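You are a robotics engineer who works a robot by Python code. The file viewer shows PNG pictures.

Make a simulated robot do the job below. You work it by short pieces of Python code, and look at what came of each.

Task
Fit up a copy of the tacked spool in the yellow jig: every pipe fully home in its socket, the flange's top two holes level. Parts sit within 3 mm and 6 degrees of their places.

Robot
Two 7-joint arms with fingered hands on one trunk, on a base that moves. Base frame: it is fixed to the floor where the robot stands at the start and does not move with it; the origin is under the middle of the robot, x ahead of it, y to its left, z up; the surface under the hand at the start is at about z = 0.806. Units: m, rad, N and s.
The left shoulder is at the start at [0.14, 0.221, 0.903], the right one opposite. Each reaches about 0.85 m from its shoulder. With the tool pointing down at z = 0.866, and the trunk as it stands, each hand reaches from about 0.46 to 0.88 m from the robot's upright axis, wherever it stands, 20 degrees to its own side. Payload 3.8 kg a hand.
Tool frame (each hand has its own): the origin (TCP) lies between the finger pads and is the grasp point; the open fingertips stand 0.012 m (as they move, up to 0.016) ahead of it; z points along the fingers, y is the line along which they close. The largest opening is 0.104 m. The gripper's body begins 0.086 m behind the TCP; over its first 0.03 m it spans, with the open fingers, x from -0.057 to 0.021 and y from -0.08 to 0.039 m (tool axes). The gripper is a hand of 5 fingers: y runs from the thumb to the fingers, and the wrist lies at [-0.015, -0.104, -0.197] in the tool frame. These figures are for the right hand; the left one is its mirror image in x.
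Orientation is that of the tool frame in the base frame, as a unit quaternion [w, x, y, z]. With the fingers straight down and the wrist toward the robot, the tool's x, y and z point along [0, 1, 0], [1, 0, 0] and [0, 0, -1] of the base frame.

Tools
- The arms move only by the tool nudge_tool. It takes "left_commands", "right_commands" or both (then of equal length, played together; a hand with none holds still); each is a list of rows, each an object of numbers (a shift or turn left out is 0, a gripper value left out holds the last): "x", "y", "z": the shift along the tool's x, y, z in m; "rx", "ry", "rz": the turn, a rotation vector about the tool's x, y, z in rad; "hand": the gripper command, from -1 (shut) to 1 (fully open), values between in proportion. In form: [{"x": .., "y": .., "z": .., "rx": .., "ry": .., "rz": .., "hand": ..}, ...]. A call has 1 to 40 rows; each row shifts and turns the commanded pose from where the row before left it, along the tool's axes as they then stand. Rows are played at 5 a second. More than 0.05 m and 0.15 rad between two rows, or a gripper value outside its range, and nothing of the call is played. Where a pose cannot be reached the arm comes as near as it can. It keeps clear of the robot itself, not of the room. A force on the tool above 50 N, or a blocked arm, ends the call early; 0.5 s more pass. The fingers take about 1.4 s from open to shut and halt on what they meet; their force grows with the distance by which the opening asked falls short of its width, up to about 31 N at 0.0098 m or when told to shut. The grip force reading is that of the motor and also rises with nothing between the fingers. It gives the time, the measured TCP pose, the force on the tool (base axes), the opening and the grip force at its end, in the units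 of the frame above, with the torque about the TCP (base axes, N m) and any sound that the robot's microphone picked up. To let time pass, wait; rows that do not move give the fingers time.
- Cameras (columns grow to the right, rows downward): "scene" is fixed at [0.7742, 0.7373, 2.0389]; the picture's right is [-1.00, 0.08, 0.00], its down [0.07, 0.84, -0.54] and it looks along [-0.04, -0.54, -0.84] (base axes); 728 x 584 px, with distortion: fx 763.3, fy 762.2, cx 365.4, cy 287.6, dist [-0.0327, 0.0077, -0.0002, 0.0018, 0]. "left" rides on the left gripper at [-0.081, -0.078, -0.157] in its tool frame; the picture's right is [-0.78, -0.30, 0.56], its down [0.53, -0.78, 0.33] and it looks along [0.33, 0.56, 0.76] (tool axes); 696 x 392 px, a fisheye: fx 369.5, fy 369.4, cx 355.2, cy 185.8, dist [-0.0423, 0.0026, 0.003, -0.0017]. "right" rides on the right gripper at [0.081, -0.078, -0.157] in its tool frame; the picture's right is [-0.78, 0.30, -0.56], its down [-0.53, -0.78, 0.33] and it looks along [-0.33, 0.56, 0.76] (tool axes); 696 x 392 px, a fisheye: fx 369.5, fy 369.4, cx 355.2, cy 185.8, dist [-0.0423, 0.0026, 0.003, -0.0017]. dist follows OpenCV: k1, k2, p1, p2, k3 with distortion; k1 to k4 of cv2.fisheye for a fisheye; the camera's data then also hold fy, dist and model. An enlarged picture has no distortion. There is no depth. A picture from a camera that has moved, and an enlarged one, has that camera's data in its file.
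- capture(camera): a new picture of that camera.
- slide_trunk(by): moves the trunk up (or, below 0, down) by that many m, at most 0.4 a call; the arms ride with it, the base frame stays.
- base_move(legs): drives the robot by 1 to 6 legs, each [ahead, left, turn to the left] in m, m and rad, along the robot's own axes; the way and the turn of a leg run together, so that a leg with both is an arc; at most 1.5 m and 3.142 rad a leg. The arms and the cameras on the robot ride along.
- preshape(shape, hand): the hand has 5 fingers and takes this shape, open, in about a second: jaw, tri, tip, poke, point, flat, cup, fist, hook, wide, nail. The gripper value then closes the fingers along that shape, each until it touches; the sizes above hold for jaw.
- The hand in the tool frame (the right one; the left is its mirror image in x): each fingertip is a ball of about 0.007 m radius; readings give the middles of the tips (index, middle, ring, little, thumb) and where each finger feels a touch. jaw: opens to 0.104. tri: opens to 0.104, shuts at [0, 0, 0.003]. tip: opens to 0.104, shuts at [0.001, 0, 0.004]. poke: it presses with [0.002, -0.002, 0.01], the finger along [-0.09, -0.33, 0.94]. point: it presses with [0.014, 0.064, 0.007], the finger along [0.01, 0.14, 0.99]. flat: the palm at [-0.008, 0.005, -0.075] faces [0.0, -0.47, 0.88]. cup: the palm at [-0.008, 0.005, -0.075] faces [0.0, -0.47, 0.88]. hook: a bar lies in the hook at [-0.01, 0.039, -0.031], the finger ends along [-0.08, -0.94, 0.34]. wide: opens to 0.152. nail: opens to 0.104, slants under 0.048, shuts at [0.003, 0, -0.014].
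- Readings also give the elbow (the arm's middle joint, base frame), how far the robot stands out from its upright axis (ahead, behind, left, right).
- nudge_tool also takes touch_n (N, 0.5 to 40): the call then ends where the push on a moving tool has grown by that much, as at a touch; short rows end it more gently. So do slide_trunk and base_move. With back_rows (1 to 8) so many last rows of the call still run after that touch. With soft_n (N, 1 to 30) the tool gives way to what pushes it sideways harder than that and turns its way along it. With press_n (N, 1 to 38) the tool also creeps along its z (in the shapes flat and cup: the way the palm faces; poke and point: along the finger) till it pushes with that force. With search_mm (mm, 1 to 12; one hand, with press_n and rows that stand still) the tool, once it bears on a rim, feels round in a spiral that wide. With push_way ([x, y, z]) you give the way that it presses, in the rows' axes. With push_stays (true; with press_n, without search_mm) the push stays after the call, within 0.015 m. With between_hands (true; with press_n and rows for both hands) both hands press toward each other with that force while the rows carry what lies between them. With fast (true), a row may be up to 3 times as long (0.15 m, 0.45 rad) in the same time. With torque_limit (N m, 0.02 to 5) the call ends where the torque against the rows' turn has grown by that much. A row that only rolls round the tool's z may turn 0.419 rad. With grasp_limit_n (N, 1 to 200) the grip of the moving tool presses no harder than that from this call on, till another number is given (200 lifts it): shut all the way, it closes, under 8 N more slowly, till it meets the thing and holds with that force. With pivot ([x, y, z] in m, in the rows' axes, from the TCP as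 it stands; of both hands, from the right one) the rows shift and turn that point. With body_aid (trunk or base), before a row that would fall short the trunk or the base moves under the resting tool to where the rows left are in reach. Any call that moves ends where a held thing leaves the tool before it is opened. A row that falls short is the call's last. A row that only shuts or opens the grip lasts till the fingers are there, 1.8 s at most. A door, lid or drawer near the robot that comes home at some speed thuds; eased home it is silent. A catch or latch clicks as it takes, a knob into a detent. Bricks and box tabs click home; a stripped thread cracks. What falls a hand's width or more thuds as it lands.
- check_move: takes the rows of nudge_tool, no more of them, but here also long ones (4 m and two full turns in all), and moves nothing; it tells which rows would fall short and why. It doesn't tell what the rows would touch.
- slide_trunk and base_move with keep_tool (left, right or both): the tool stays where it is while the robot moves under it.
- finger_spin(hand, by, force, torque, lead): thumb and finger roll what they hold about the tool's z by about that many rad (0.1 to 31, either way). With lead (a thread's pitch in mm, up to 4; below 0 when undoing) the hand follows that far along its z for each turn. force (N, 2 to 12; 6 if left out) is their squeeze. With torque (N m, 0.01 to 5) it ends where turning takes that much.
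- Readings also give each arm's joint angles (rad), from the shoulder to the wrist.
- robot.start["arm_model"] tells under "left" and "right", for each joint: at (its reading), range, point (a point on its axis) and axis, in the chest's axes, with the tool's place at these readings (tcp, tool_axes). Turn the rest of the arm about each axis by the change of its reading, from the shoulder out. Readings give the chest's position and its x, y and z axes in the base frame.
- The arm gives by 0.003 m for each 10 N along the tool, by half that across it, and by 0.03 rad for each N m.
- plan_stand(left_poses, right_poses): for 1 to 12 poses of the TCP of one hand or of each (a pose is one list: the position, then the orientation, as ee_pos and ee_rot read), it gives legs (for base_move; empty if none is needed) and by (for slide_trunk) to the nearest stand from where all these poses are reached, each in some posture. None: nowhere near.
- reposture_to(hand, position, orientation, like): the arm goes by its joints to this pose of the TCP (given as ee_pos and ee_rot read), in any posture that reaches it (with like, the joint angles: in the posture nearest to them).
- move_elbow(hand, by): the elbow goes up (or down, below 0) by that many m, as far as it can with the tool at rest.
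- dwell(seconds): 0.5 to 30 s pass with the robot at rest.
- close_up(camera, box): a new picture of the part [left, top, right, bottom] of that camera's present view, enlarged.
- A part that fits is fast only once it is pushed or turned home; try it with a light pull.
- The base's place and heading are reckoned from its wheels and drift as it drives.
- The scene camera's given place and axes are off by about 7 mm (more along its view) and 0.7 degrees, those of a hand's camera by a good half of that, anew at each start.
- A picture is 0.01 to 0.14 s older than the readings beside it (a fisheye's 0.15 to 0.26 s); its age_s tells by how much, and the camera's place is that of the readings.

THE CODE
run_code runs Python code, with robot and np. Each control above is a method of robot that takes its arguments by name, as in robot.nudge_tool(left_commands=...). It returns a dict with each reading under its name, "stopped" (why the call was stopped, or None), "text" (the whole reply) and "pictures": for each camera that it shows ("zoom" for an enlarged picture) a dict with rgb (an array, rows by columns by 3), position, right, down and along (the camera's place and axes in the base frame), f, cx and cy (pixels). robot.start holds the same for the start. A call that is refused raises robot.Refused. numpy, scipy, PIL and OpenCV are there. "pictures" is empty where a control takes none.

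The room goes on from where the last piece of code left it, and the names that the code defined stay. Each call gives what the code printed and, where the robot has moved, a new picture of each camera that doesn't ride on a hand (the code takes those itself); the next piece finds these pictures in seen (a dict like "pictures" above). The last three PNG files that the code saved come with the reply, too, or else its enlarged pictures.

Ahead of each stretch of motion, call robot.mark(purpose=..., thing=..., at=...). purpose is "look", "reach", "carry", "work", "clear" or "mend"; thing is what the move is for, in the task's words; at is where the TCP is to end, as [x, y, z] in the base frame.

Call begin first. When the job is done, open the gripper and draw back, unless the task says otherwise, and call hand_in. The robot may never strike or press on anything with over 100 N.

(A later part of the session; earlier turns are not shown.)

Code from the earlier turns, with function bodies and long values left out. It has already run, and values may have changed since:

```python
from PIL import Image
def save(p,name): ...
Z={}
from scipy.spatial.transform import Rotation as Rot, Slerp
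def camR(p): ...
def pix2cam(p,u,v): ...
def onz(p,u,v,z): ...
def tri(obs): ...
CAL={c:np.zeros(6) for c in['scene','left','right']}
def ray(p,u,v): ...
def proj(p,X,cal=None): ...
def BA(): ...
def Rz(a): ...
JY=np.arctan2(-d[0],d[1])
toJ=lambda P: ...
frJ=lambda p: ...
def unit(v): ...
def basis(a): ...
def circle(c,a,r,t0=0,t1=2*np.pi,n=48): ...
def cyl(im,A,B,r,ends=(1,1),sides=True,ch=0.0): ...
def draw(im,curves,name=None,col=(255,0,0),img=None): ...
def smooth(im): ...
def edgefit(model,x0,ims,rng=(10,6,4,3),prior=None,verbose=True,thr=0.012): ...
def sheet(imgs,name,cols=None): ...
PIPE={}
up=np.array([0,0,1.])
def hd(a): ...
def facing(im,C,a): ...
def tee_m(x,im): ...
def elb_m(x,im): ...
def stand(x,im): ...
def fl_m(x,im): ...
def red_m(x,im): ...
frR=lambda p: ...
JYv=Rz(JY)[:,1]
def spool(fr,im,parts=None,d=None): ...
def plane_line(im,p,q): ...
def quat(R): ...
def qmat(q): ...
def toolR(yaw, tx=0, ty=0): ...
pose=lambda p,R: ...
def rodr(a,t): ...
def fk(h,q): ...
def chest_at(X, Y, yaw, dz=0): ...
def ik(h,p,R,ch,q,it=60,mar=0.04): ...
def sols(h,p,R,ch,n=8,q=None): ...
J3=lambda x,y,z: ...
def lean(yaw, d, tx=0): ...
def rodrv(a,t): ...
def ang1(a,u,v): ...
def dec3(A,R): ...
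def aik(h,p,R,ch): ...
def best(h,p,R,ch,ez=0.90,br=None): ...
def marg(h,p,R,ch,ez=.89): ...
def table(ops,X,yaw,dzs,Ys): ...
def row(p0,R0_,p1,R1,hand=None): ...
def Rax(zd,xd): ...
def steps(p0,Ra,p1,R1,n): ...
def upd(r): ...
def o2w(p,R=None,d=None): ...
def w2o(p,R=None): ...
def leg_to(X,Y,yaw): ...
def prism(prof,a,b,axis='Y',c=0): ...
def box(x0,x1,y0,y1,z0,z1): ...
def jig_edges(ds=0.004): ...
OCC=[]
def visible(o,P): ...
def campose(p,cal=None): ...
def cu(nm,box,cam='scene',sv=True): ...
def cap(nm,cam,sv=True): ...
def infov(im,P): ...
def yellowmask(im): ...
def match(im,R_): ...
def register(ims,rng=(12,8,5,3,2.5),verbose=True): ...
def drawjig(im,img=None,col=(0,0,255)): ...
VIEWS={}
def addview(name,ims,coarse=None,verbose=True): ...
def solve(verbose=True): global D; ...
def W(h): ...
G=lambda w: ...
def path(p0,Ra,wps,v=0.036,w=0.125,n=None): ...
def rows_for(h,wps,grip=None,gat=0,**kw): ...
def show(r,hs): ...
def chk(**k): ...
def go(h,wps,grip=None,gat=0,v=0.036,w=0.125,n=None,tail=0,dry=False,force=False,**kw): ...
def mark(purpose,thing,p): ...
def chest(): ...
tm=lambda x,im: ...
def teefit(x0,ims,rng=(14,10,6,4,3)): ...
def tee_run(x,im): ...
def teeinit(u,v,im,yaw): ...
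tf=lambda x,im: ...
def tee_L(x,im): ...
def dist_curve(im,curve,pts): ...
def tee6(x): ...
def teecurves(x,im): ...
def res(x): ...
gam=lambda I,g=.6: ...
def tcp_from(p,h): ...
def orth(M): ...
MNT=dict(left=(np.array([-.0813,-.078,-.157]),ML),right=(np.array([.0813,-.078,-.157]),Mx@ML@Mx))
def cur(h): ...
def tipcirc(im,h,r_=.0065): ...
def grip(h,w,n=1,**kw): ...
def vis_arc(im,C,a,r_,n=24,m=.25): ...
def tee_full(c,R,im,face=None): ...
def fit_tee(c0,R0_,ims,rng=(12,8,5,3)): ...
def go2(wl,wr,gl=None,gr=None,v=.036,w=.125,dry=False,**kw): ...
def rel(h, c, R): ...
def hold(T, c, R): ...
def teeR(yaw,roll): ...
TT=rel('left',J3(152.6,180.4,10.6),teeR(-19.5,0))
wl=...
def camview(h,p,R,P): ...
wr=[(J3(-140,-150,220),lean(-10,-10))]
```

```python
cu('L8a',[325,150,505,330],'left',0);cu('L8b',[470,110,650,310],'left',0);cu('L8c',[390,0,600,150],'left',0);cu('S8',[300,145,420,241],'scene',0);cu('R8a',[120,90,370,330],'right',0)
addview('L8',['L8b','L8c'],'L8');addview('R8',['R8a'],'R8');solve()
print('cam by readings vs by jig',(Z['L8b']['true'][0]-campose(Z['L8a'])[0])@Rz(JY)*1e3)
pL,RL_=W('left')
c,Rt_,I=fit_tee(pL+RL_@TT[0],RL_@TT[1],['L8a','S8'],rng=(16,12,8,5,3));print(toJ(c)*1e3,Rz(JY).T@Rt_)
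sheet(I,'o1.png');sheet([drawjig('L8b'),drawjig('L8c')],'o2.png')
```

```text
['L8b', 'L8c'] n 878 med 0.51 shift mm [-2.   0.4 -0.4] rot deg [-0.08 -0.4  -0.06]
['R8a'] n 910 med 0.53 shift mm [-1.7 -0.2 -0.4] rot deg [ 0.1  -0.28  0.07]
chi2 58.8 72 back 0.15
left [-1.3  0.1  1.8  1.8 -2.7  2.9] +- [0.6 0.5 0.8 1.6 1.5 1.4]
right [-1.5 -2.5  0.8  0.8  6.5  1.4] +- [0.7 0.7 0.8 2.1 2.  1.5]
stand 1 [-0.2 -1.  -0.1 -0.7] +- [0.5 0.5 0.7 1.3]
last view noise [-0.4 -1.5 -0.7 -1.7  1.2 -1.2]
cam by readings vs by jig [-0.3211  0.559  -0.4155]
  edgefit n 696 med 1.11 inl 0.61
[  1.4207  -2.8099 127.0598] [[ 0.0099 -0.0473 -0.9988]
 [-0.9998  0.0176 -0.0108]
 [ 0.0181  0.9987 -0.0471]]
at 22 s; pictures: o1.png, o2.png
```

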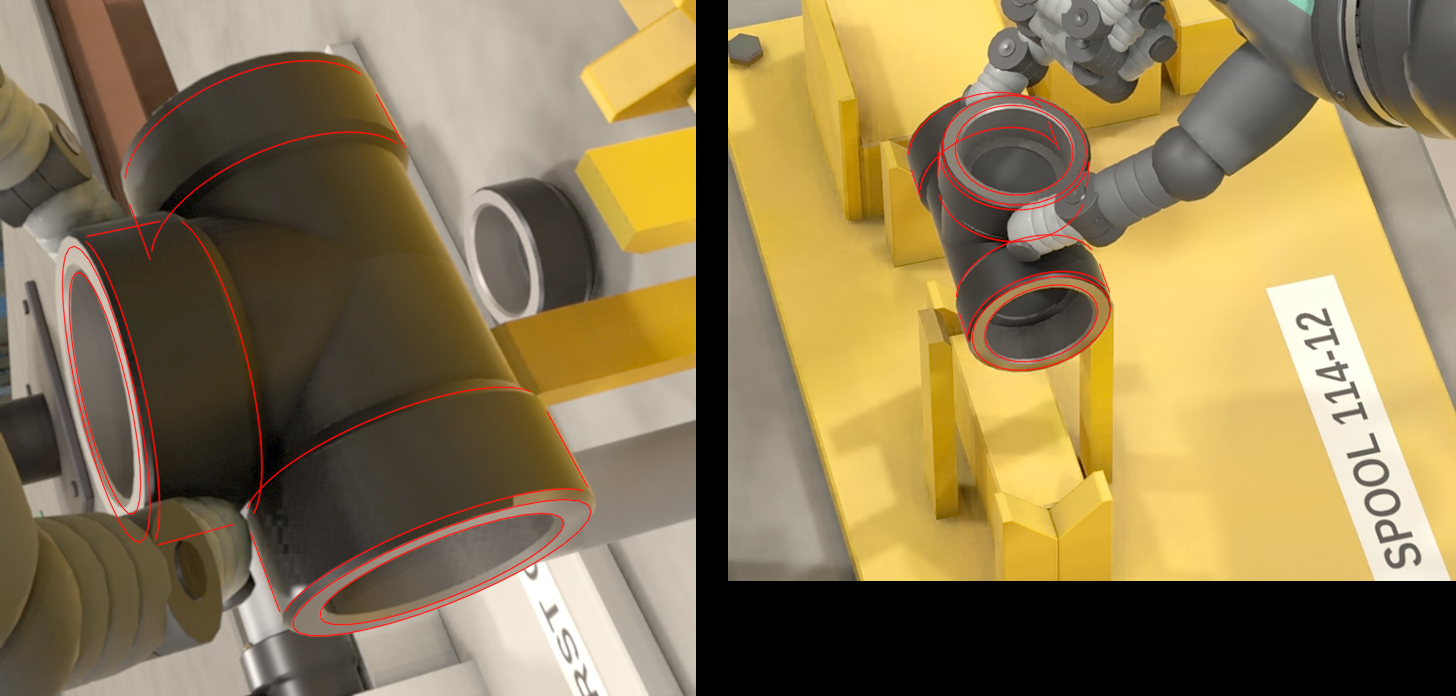

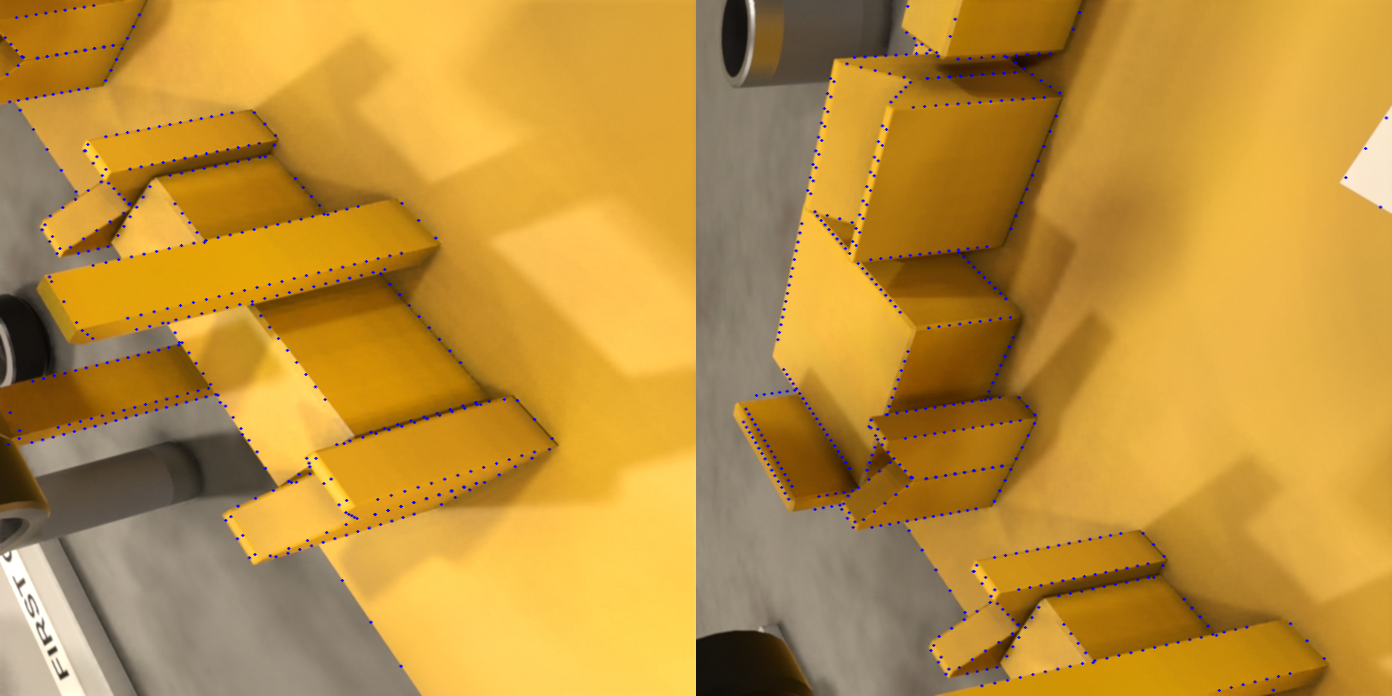

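```python
def tee_full(c,R,im,face=None,L=.0385):
    o=[]
    for k,a in enumerate((R[:,0],-R[:,0],R[:,1])):
        o+=cyl(im,c+a*(L-.015),c+a*(L-.001),.023,ends=(0,0))+[vis_arc(im,c+a*(L-.0158),a,.023),vis_arc(im,c+a*(L-.001),a,.023)]
        if face[k]: o+=[circle(c+a*L,a,.0171,n=32),circle(c+a*L,a,.022,n=32)]
    return o
Z['L8a']['true']=Z['L8b']['true']
register(['S8'],rng=(4,3,2));Z['S8'].pop('true')
fc={'L8a':[0,1,1],'S8':[0,1,1]}
m=lambda x,im:tee_full(c+x[:3],Rot.from_rotvec(x[3:6]).as_matrix()@Rt_,im,fc[im],x[6])
for ims in(['L8a'],['S8'],['L8a','S8']):
    x=edgefit(m,np.r_[np.zeros(6)+1e-5,.0387],ims,rng=(8,5,3,3),prior=lambda x:np.r_[x[:3]/.002,x[3:6]/.1]);print(ims,toJ(c+x[:3])*1e3,x[6],(Rz(JY).T@Rot.from_rotvec(x[3:6]).as_matrix()@Rt_)[:,:2].T.ravel())
sheet([gam(draw(i,m(x,i))) for i in ims],'o1.png')
```

```text
['S8'] n 541 med 0.61 shift mm [-1.3  1.1 -1.7] rot deg [-0.06  0.03  0.09]
  edgefit n 349 med 0.77 inl 0.64
['L8a'] [  0.8737  -3.141  127.2533] 0.03898874804640836 [-0.0032 -0.9997  0.0254 -0.0815  0.0255  0.9963]
  edgefit n 375 med 0.75 inl 0.7
['S8'] [  1.5807  -3.9846 125.6485] 0.03865360001024927 [ 0.0048 -0.9998  0.0167 -0.0674  0.0163  0.9976]
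  edgefit n 726 med 0.85 inl 0.68
['L8a', 'S8'] [  1.7853  -3.7986 126.8427] 0.03911687412285874 [ 0.0085 -0.9998  0.0188 -0.0811  0.018   0.9965]
at 22 s; pictures: o1.png
```

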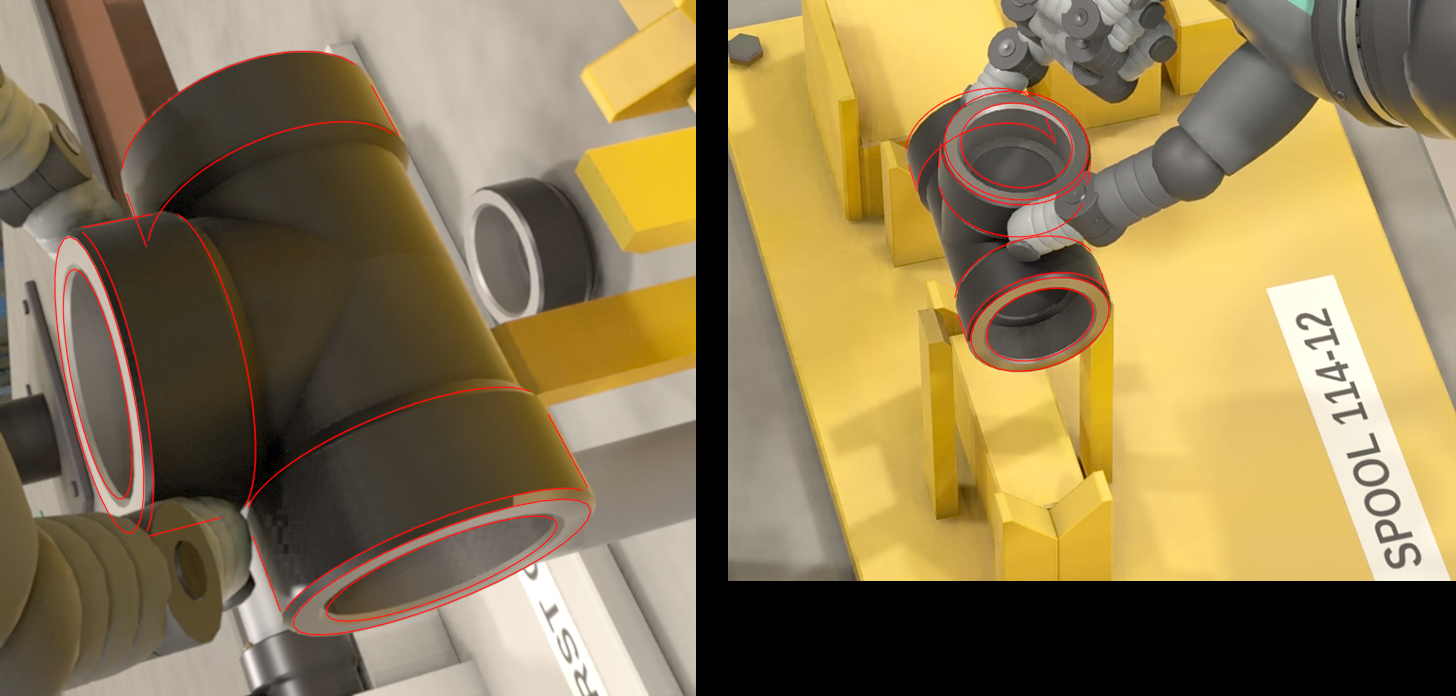

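```python
def Rj(xv,yv):
    x=unit(xv);y=unit(np.array(yv)-x*(x@yv));return Rz(JY)@np.c_[x,y,np.cross(x,y)]
TT=rel('left',J3(1.3,-3.1,127),Rj([.004,-1,.019],[-.06,.019,1]))
wl=[hold(TT,J3(0,0,116),teeR(-90,90)),hold(TT,J3(0,0,74),teeR(-90,90))]
mark('carry','tee',hold(TT,J3(0,0,60),teeR(-90,90))[0])
r=go('left',wl,v=.012,w=.03)
cu('L9a',[325,150,545,340],'left',0);cu('S9',[295,160,405,248],'scene',0);cu('R9',[120,60,240,180],'right',0);cap('L9','left',0)
Z['R9']['true']=Z['R8a']['true']
pL,RL_=W('left');c,Rt_=pL+RL_@TT[0],RL_@TT[1]
sheet([gam(drawjig(i,draw(i,tee_full(c,Rt_,i,[0,1,1])))) for i in('L9a','S9')],'o1.png');save(Z['R9'],'o2.png')
```

```text
t 23.7 stopped None
left J [ -0.2   1.8 107.8] y [-0.008 -1.     0.006] z [ 0.753 -0.01  -0.658] F [-0.5 -0.4 -3.6] M [-0.   -0.01  0.  ] open 0.0324 gf 30.9
   q [2.543, 0.049, -1.644, 1.459, 1.124, -1.112, 0.168] elbow [-83. 433. 231.] 
   tips [[0.2, 24.4, 3.7], [8.5, -2.0, -59.0], [25.1, -3.8, -65.5], [36.2, -6.1, -70.2], [1.9, -29.0, 3.2]]
  > left_touch: [[-0.0001, 0.0206, 0.0041], -, -, -, [-0.0002, -0.0239, 0.0033]]
  > left joints allow a turn about the tool's z of: [1.047, -1.745]
   err [1.9 2.7 0.3] rot [ 0.26 -0.45 -0.25]
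at 24 s; pictures: scene, o1.png, o2.png
```

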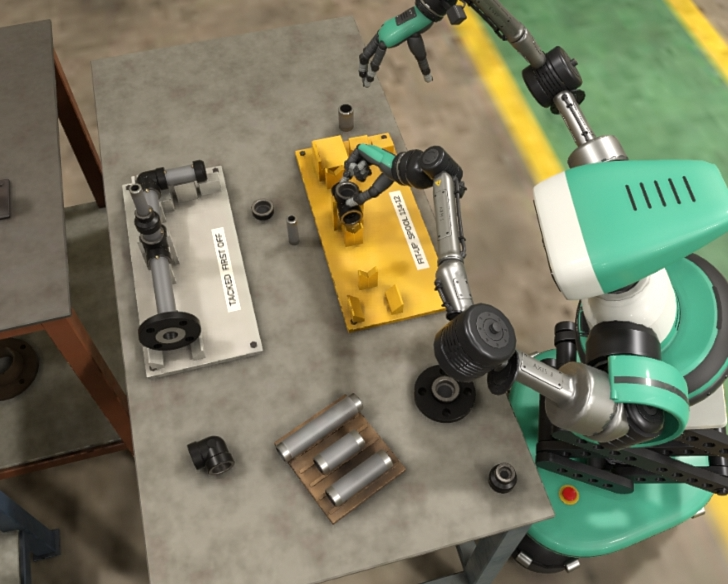

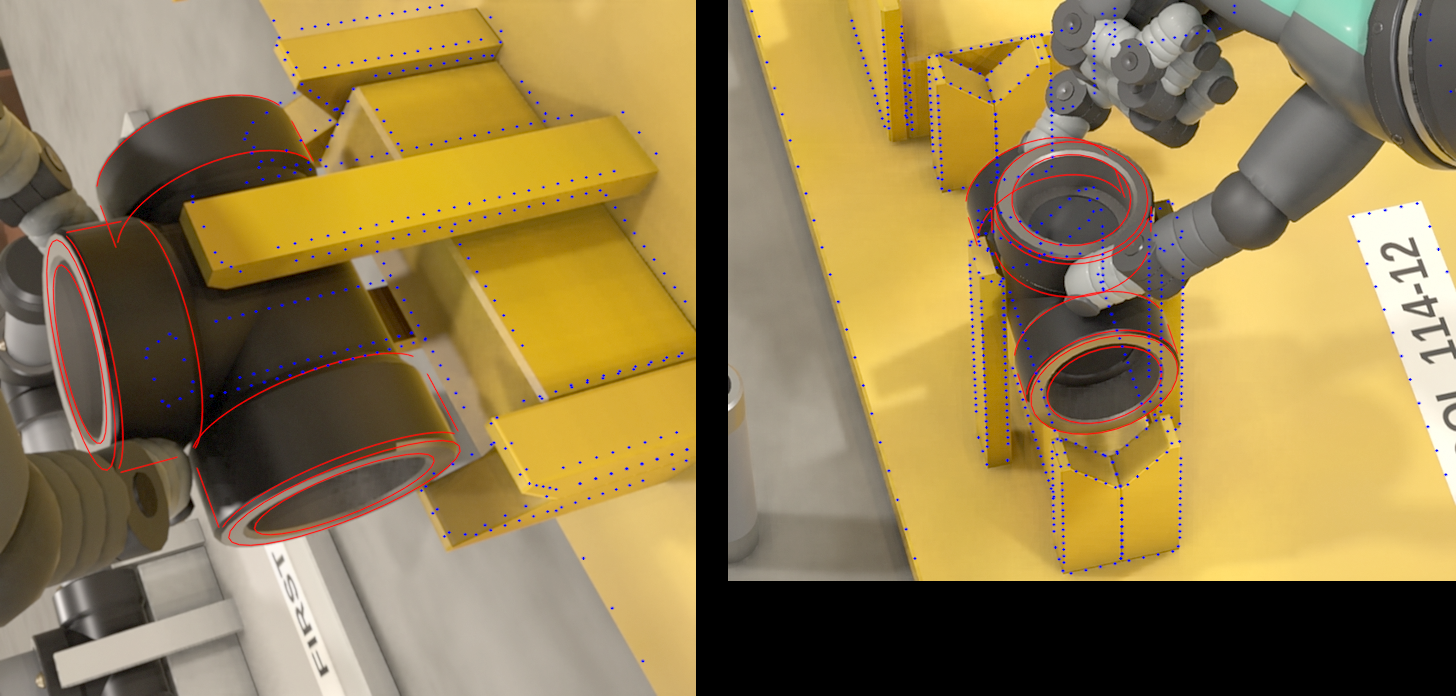

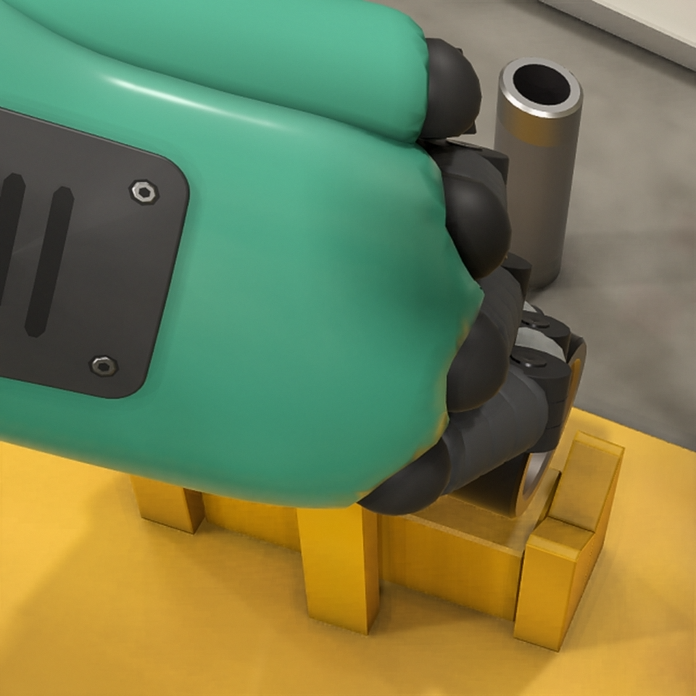

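```python
print(toJ(W('left')[0])*1e3)
cu('L10a',[325,150,545,340],'left',0);cu('L10b',[440,100,696,380],'left',0);cap('L10','left',0)
print(Z['L10a']['position'],Z['L9a']['position'],np.abs(Z['L10a']['rgb'].astype(int)-Z['L9a']['rgb']).mean())
o_read=campose(Z['L10a'])
OCC[:]=[(np.array([0,-.03,.074]),np.array([0,.03,.074]),.026),(np.array([0,0,.074]),np.array([0,0,.11]),.026)]
addview('L10',['L10a','L10b'],'L10')
def true_tcp(im,h):
    o,R=Z[im]['true'];c=CAL[h];R_=R@Rot.from_rotvec(c[3:]).as_matrix().T;o_=o-R_@c[:3];Rt=R_@MNT[h][1].T
    return o_-Rt@MNT[h][0],Rt
pt,Rt2=true_tcp('L10a','left');print('tcp by picture',toJ(pt)*1e3,'tee',toJ(pt+Rt2@TT[0])*1e3)
c,Rt_=pt+Rt2@TT[0],Rt2@TT[1]
sheet([gam(drawjig(i,draw(i,tee_full(c,Rt_,i,[0,1,1])))) for i in('L10a','S9')],'o1.png')
```

```text
[ -0.1615   1.8488 107.8109]
[ 0.5421 -0.1565  0.9607] [ 0.5421 -0.1565  0.9607] 6.068139780684371
['L10a', 'L10b'] n 533 med 0.5 shift mm [-1.9  0.7 -3.2] rot deg [-0.19 -0.99 -0.17]
tcp by picture [ -1.5734   0.9564 107.3517] tee [ 0.8539  1.7683 73.8383]
at 24 s; pictures: o1.png
```

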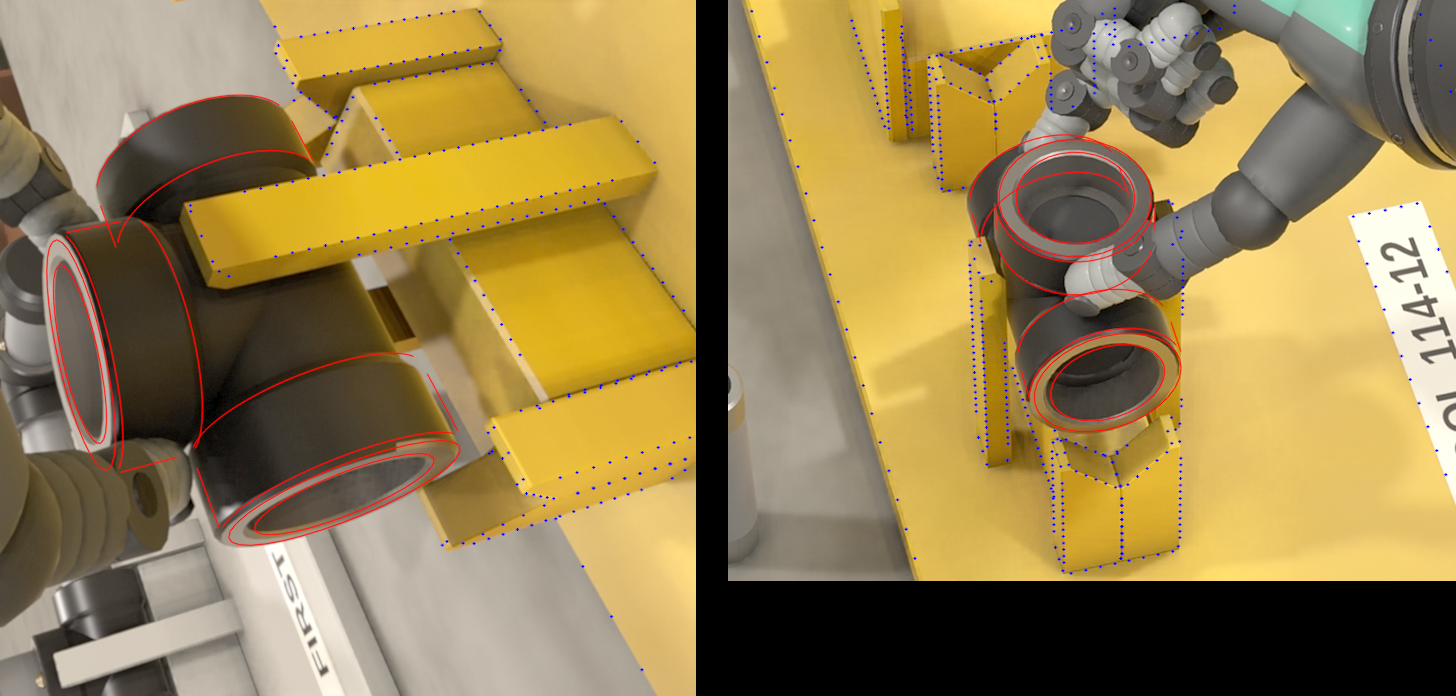

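```python
VIEWS.pop('L10')
def jrows(h,deltas,R=None):
    R=W(h)[1] if R is None else R;out=[]
    for d in deltas:
        v=R.T@Rz(JY)@np.array(d,float)/1000;out.append(dict(x=float(v[0]),y=float(v[1]),z=float(v[2])))
    return out
def nudge(h,rw,**kw):
    r=upd(robot.nudge_tool(**{h+'_commands':rw},**kw));show(r,[h]);return r
r=nudge('left',jrows('left',[(-1.3,-2.2,-1)]+[(0,0,-3)]*5+[(0,0,0)]*2),touch_n=4)
pL,RL_=W('left');c,Rt_=pL+RL_@TT[0],RL_@TT[1];print('tee',toJ(c)*1e3)
cu('L11a',[325,150,545,340],'left',0);cu('S11',[295,160,405,248],'scene',0);cu('R11',[120,70,240,190],'right',0);Z['R11']['true']=Z['R8a']['true']
sheet([gam(drawjig(i,draw(i,tee_full(c,Rt_,i,[0,1,1])))) for i in('L11a','S11')],'o1.png');save(Z['R11'],'o2.png')
```

```text
t 25.7 stopped stopped in row 8 (left hand): the force on the tool changed by as much as was asked; the commanded pose now lies on the row's line, as far along as the tool got
left J [-1.9 -1.5 95.6] y [-0.008 -1.     0.01 ] z [ 0.751 -0.013 -0.66 ] F [ 1.   0.6 -3.9] M [-0.06  0.    0.04] open 0.032 gf 31.3
   q [2.524, 0.042, -1.655, 1.471, 1.093, -1.107, 0.195] elbow [-86. 430. 226.] 
   tips [[0.2, 24.4, 3.7], [8.5, -2.0, -59.0], [25.1, -3.8, -65.5], [36.2, -6.1, -70.2], [1.9, -29.0, 3.2]]
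  > left_mean force: [2.04, 1.86, -1.02]
  > left_touch: [[0.0004, 0.0202, 0.0035], -, -, -, [0.0011, -0.0246, 0.0033]]
  > right_mean force: [-0.09, -0.1, 0.61]
  > left joints allow a turn about the tool's z of: [1.222, -1.745]
  > stopped in row 8 (left hand): the force on the tool changed by as much as was asked; the commanded pose now lies on the row's line, as far along as the tool got
tee [ 0.3704 -0.6721 62.1024]
at 26 s; pictures: scene, o1.png, o2.png
```

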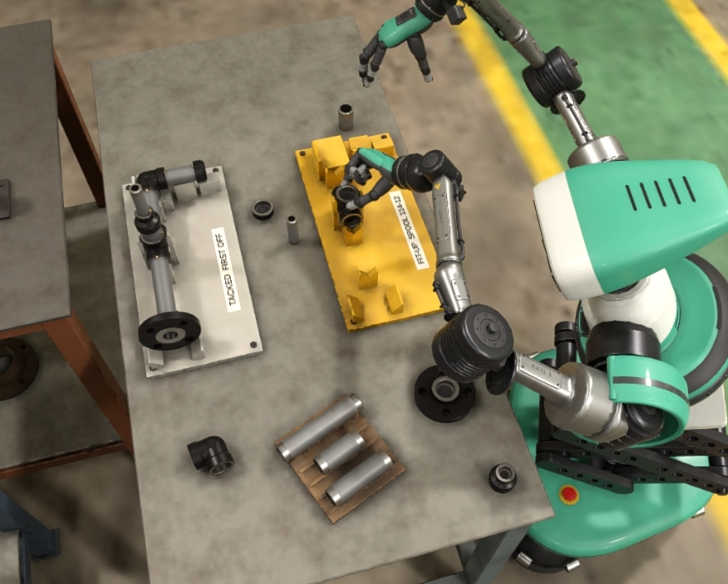

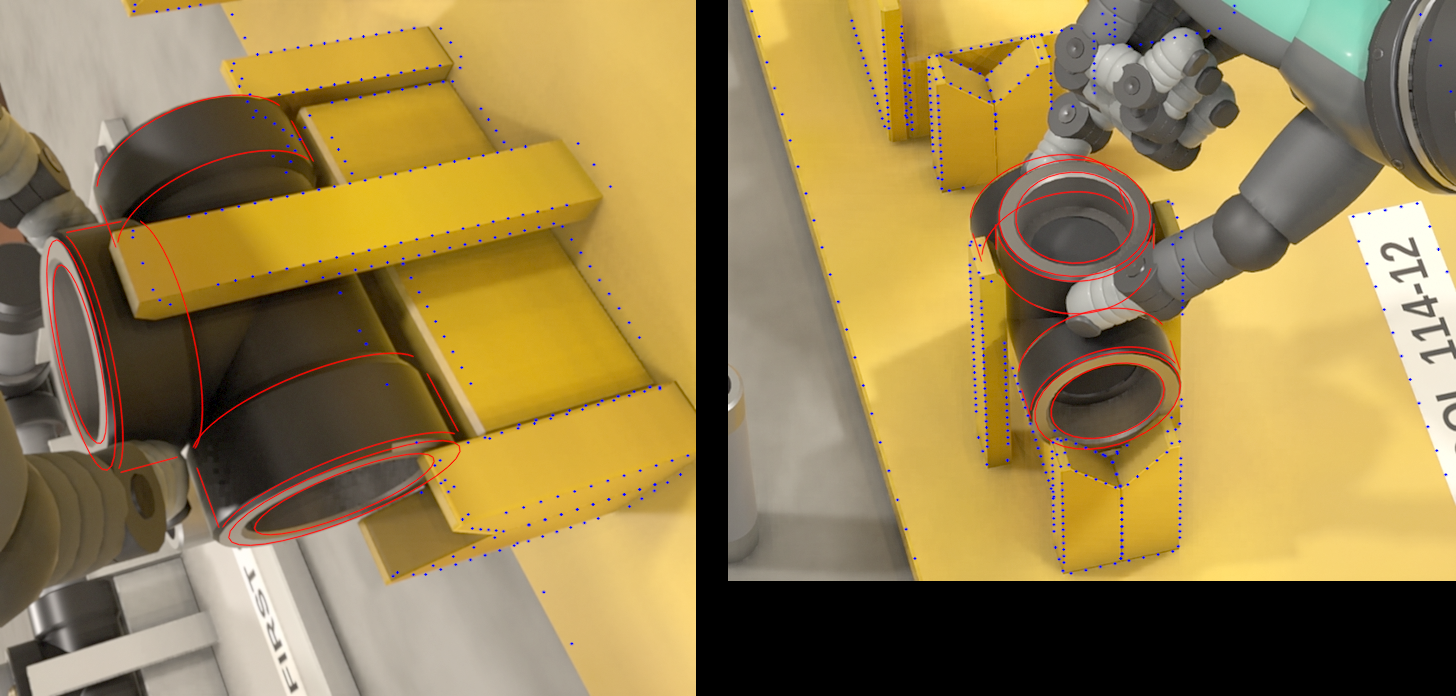

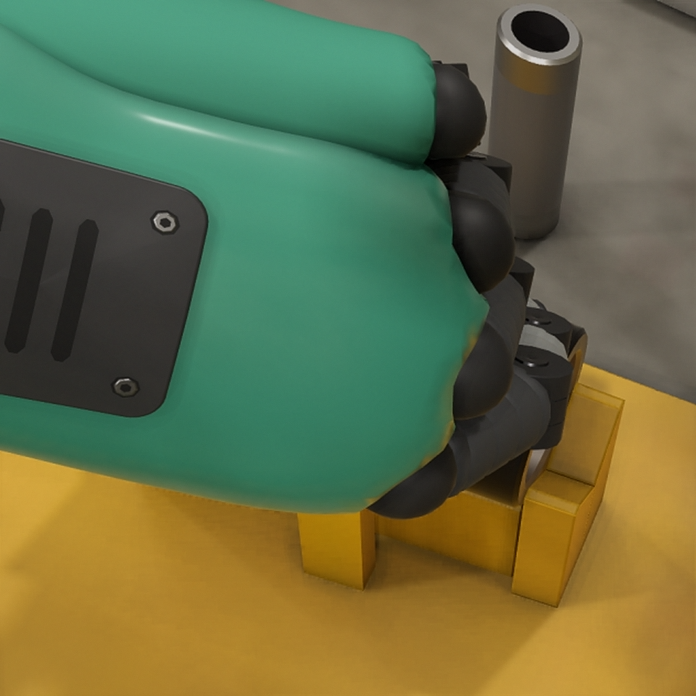

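```python
OCC[:]=[(np.array([0,-.03,.06]),np.array([0,.03,.06]),.026),(np.array([0,0,.06]),np.array([0,0,.09]),.026)]
mark('carry','tee',W('left')[0]-up*.001)
r=nudge('left',jrows('left',[(0,0,-1.2),(0,0,0)])+[{'hand':G(.060)}])
pa=PIPE['long_'];ayaw=np.degrees(pa[3]-JY)-90;aa=hd(pa[3])
RA=toolR(ayaw);pA=pa[:3]-aa*.010+up*.0015
p0,Ra=W('left')
mark('clear','tee',p0+up*.07)
rw,out=rows_for('left',[(p0-Ra[:,2]*.02+up*.02,Ra),(J3(20,110,170),lean(-84,-32)),(pA+up*.10-JYv*.03,toolR(ayaw-1)),(pA+up*.065,RA)])
print(len(rw),chk(left_commands=rw))
r=upd(robot.nudge_tool(left_commands=rw[:4]+rw[4:]+[{'x':0.}]));show(r,['left'])
mark('reach','long pipe',pA)
r=upd(robot.preshape(shape='jaw',hand='left'));show(r,['left'])
cap('L12','left');cu('S12',[295,160,405,248],'scene',0);cu('R12',[120,70,240,190],'right',0);Z['R12']['true']=Z['R8a']['true']
c,Rt_,I=fit_tee(J3(0,0,60),teeR(-90,90),['S12','R12'],rng=(8,5,3));print(toJ(c)*1e3,Rz(JY).T@Rt_);sheet(I,'o1.png')
```

```text
t 27.6 stopped None
left J [-2.5 -0.3 93. ] y [-0.007 -1.     0.006] z [ 0.753 -0.01  -0.658] F [-0.3 -0.  -0.7] M [-0.01 -0.01  0.01] open 0.0616 gf 0.0
   q [2.522, 0.042, -1.656, 1.473, 1.091, -1.108, 0.195] elbow [-83. 433. 224.] 
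   tips [[-0.7, 37.5, 3.8], [8.2, -3.7, -47.9], [24.5, -6.5, -54.9], [37.4, -7.7, -63.7], [-0.5, -38.9, 3.3]]
  > left_mean force: [0.53, 0.27, 0.03]
  > right_mean force: [0.14, -0.1, 0.02]
  > left joints allow a turn about the tool's z of: [1.222, -1.745]
16 every row is in reach
t 31.2 stopped None
left J [147.6 409.   81.4] y [ 0.369 -0.929  0.003] z [ 0.003 -0.002 -1.   ] F [ 1.1 -0.   0.5] M [-0.01  0.01  0.  ] open 0.0615 gf 0.1
   q [2.241, 1.143, -1.297, 1.597, 1.847, -1.393, -0.26] elbow [-83. 727. 134.] 
   tips [[-0.7, 37.5, 3.8], [8.2, -3.7, -47.9], [24.5, -6.5, -54.9], [35.9, -8.1, -61.9], [-0.5, -38.9, 3.3]]
  > left joints allow a turn about the tool's z of: [1.222, -2.967]
t 32.1 stopped None
left J [147.8 408.8  81.5] y [ 0.37  -0.929  0.001] z [ 0.001 -0.    -1.   ] F [ 0.5 -1.1  1. ] M [-0.03  0.02 -0.01] open 0.0983 gf 0.2
   q [2.241, 1.14, -1.297, 1.593, 1.847, -1.396, -0.26] elbow [-84. 725. 136.] 
   tips [[-6.1, 58.2, 2.9], [11.8, 51.6, 3.8], [28.7, 49.2, 2.9], [43.0, 46.2, -14.3], [1.1, -59.6, 1.2]]
  edgefit n 768 med 1.0 inl 0.62
[ 0.777  -1.244  58.3909] [[-0.0061 -0.0122 -0.9999]
 [-0.9999 -0.0159  0.0063]
 [-0.016   0.9998 -0.0121]]
at 32 s; pictures: scene, L12.png, o1.png
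```

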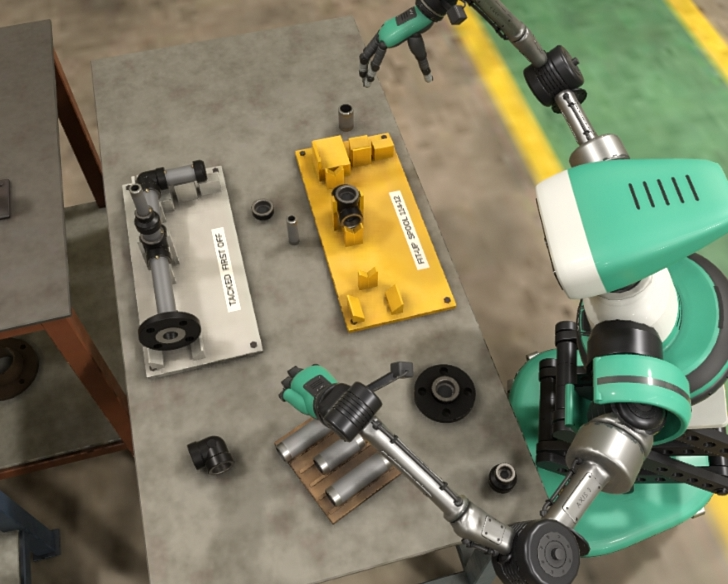

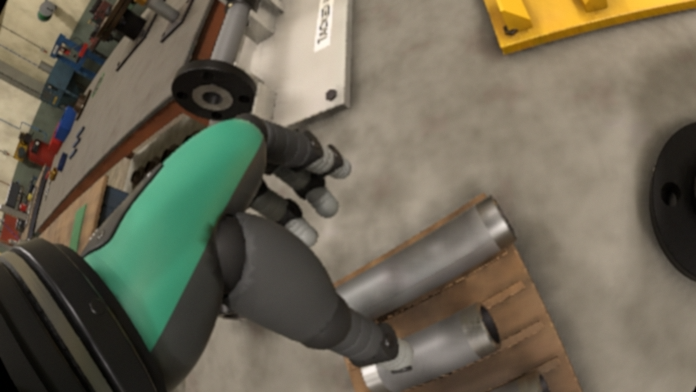

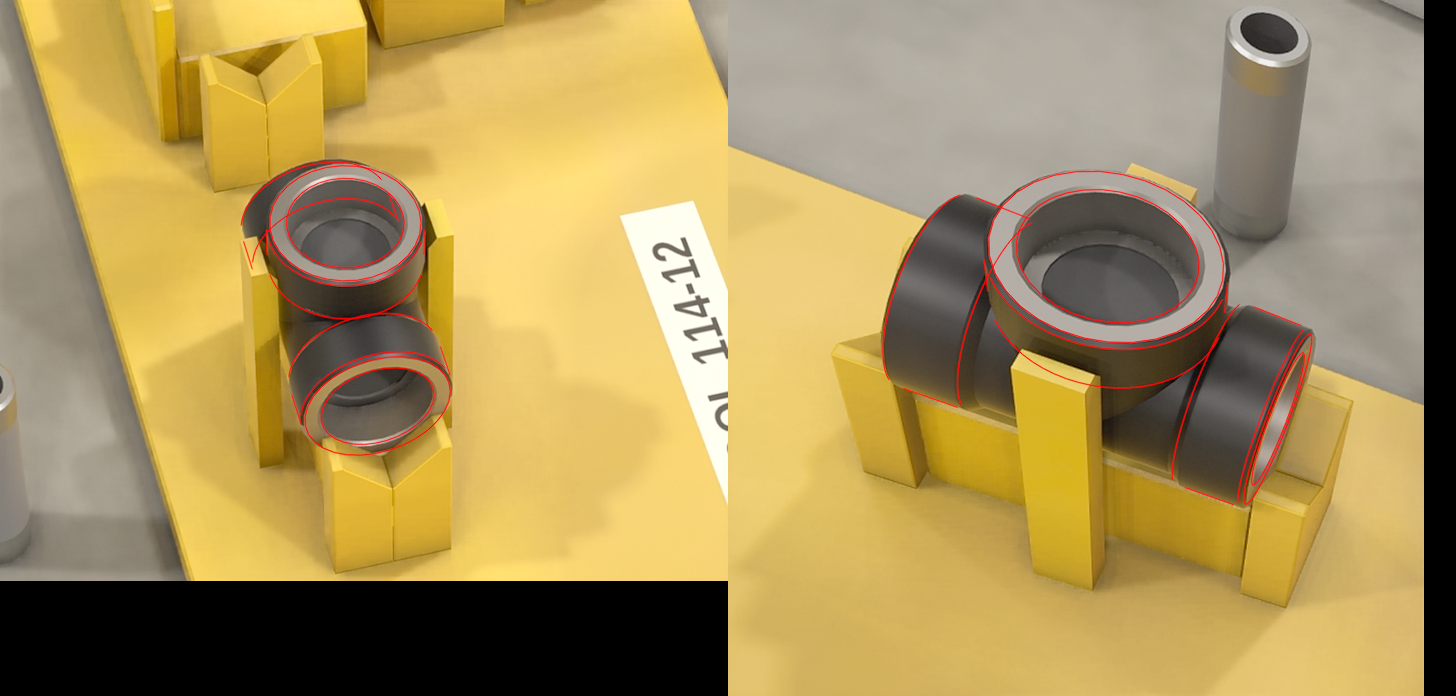

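```python
cu('L12a',[335,185,535,392],'left',0);cu('S12b',[262,385,422,525],'scene',0)
pm=lambda x,im,L:cyl(im,np.array(x[:3])-hd(x[3])*L/2,np.array(x[:3])+hd(x[3])*L/2,.0167,ch=0.0008)
def pipes(im): return sum([pm(PIPE[k+'_'],im,L) for k,L in(('long',.16),('short',.085),('mid',.115))],[])
x=edgefit(lambda x,im:pm([x[0],x[1],pa[2],x[2]],im,.16),[pa[0],pa[1],pa[3]],['L12a'],rng=(14,8,4,3));print((x[:2]-pa[:2])*1e3,np.degrees(x[2]-pa[3]))
sheet([draw(i,pipes(i)) for i in('L12a','S12b')],'o1.png')
```

```text
edgefit n 41 med 0.28 inl 0.78
[0.5655 1.3258] -0.17304644080567913
at 32 s; pictures: o1.png
```

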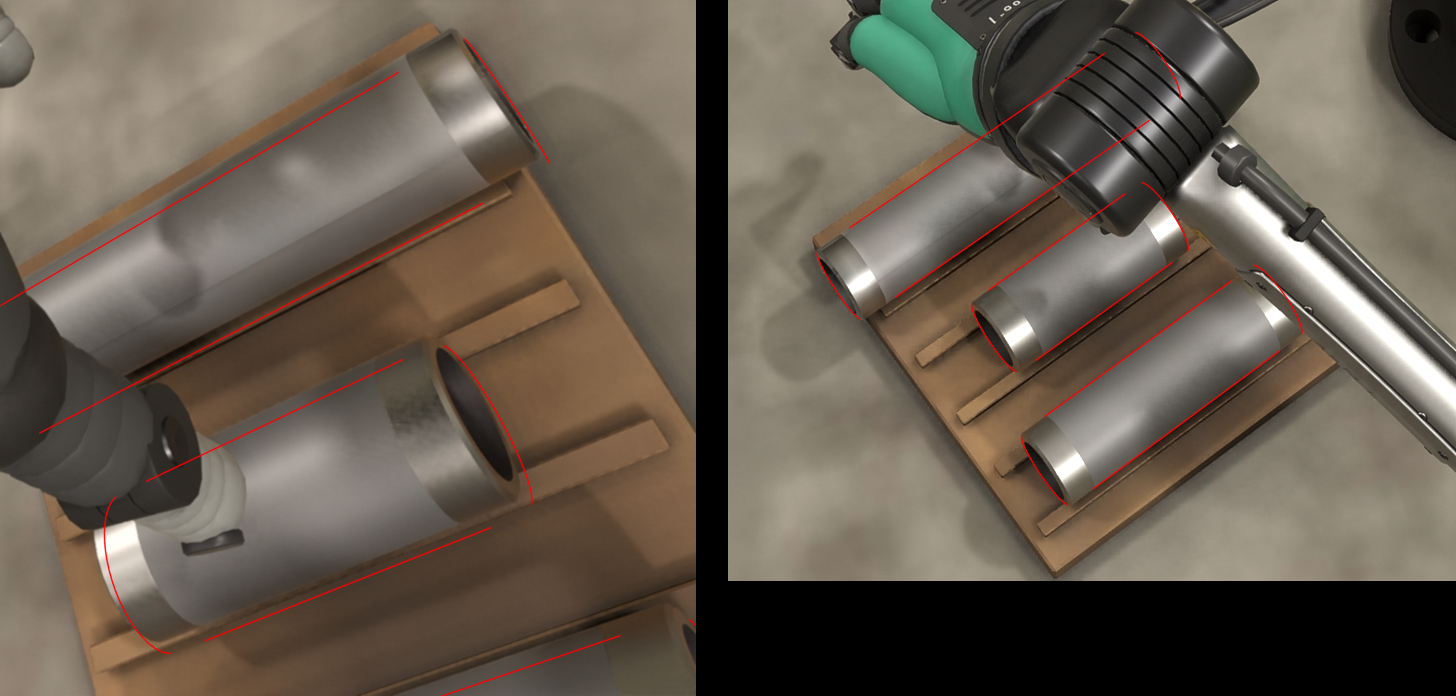

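```python
def pipe_res(im,x,L,side,end):
    A=np.array(x[:3])-hd(x[3])*L/2;B=np.array(x[:3])+hd(x[3])*L/2;s=cyl(im,A,B,.0167,ends=(0,0));r=[]
    for p in side: r.append(min([dist_curve(im,c_,[p])[0] for c_ in s],key=abs))
    for (t,rad,pts) in end: r+=dist_curve(im,circle(A+hd(x[3])*t,hd(x[3]),rad,n=90),pts)
    return r
I=gam(Z['L12a']['rgb'],.8);Image.fromarray(I).resize((1392,1392),Image.BICUBIC).save('o1.png')
mm=lambda x,im:pm([*(pa[:3]+x[:3]),pa[3]],im,.16)+pm([*(PIPE['short_'][:3]+x[:3]),pa[3]],im,.085)
for z0 in(0,.002,.004):
    x=edgefit(mm,np.r_[(-RA[:,1]*-.002+aa*.0015)[:2]*(1-z0/.004),z0+1e-5],['L12a'],rng=(5,4,3));print(RA.T@x*1e3)
sheet([gam(draw('L12a',mm(x,'L12a')),.8)],'o2.png')
```

```text
edgefit n 136 med 0.62 inl 0.85
[ 0.7494  2.4493 -1.7191]
  edgefit n 136 med 0.53 inl 0.85
[ 0.6114  2.4187 -1.9182]
  edgefit n 95 med 1.0 inl 0.62
[ 0.3583 -0.1808 -3.9674]
at 32 s; pictures: o1.png, o2.png
```

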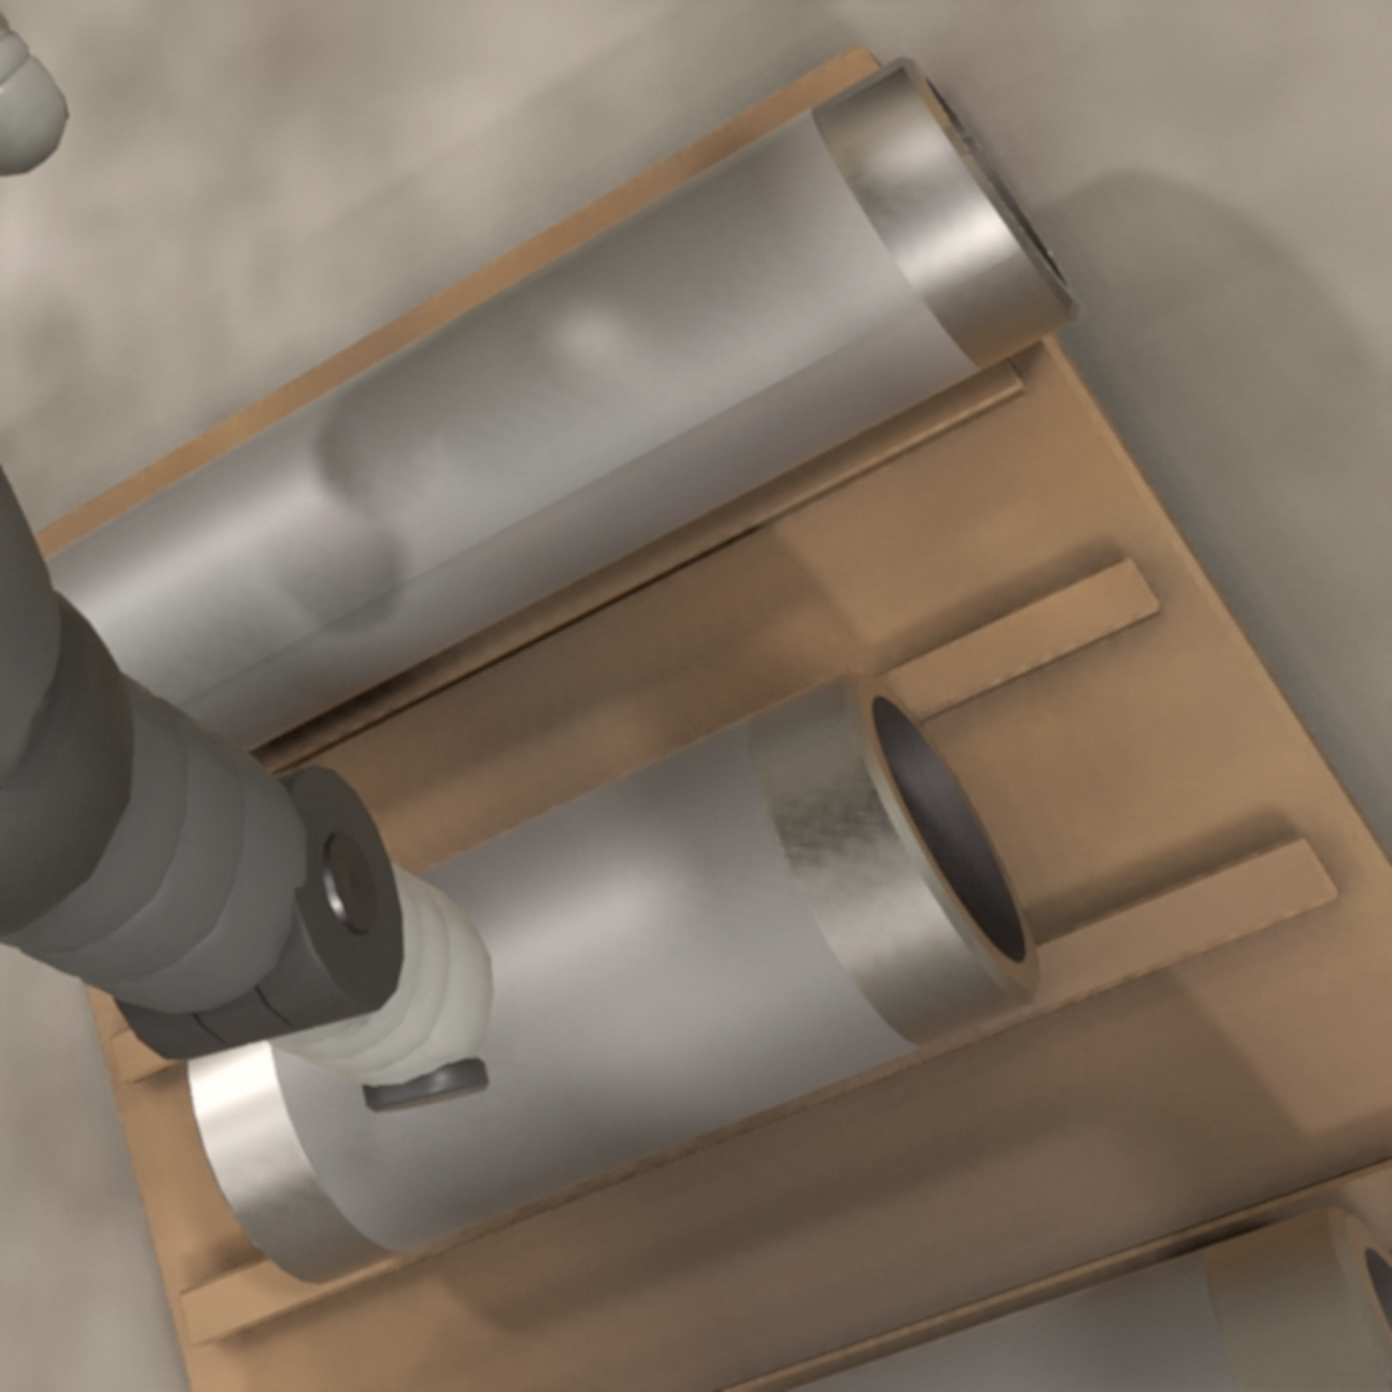

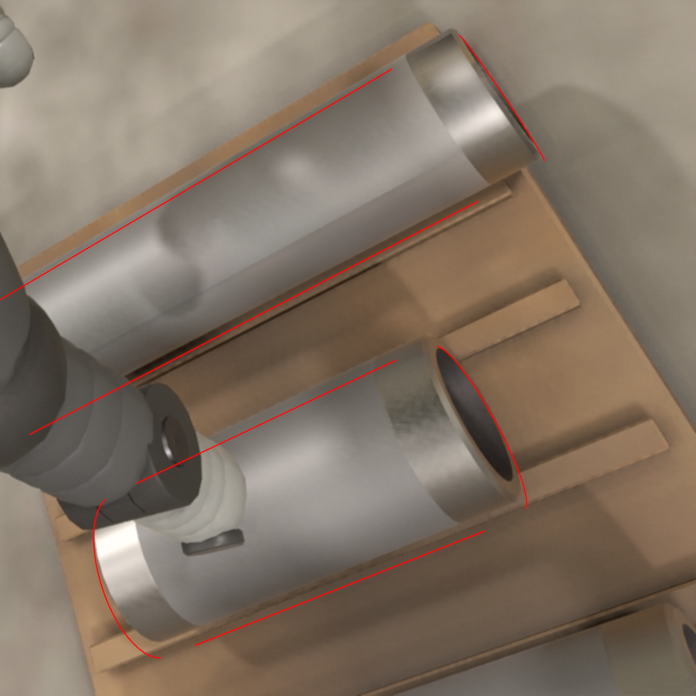

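```python
POFF=RA@np.array([.00065,.0024,-.0018])
pA=pa[:3]+POFF-aa*.010+up*.0015+RA[:,1]*.0007
mark('reach','long pipe',pA)
r=go('left',[(pA+up*.03,RA),(pA,RA)],grip=.044,n=9,tail=1)
if 'left_touch' not in r['text'] and not r['stopped']:
    r=nudge('left',[{'hand':-1.}])
cap('L13','left',0);cu('L13a',[300,170,560,392],'left',0)
sheet([gam(draw('L13a',pm([*(pa[:3]+POFF),pa[3]],'L13a',.16)),.8)],'o1.png')
```

```text
t 34.4 stopped None
left J [148.3 409.1  20. ] y [ 0.381 -0.925  0.001] z [ 0.002 -0.    -1.   ] F [ 0.8 -0.6 -0.1] M [-0.04 -0.03  0.01] open 0.0439 gf 0.0
   q [2.19, 1.215, -1.393, 1.688, 1.831, -1.248, -0.274] elbow [-91. 744. 118.] 
   tips [[-6.4, 28.9, 3.7], [10.2, 29.2, 3.8], [27.2, 30.6, -0.2], [43.0, 32.2, -12.0], [0.5, -30.3, 3.3]]
  > left joints allow a turn about the tool's z of: [1.396, -3.142]
   err [-0.7  0.6  0.9] rot [-0.02 -0.09  0.49]
t 35.7 stopped None
left J [148.3 408.7  20.3] y [ 0.38  -0.925  0.001] z [ 0.002 -0.001 -1.   ] F [0.6 0.2 0.1] M [ 0.02  0.04 -0.06] open 0.029 gf 31.0
   q [2.192, 1.215, -1.393, 1.688, 1.833, -1.248, -0.274] elbow [-91. 744. 118.] 
   tips [[-6.2, 18.6, 3.7], [11.0, 20.7, 3.4], [28.4, 20.0, -0.7], [42.9, 16.0, -11.5], [0.7, -24.1, 2.9]]
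  > left_mean force: [0.54, -0.47, 0.23]
  > left_touch: [[-0.0062, 0.0134, 0.0034], [0.0108, 0.0137, 0.004], [0.0282, 0.0138, 0.0004], -, [0.0002, -0.0192, 0.0021]]
  > right_mean force: [-0.12, -0.14, -0.11]
  > left joints allow a turn about the tool's z of: [1.396, -3.142]
at 36 s; pictures: scene, o1.png
```

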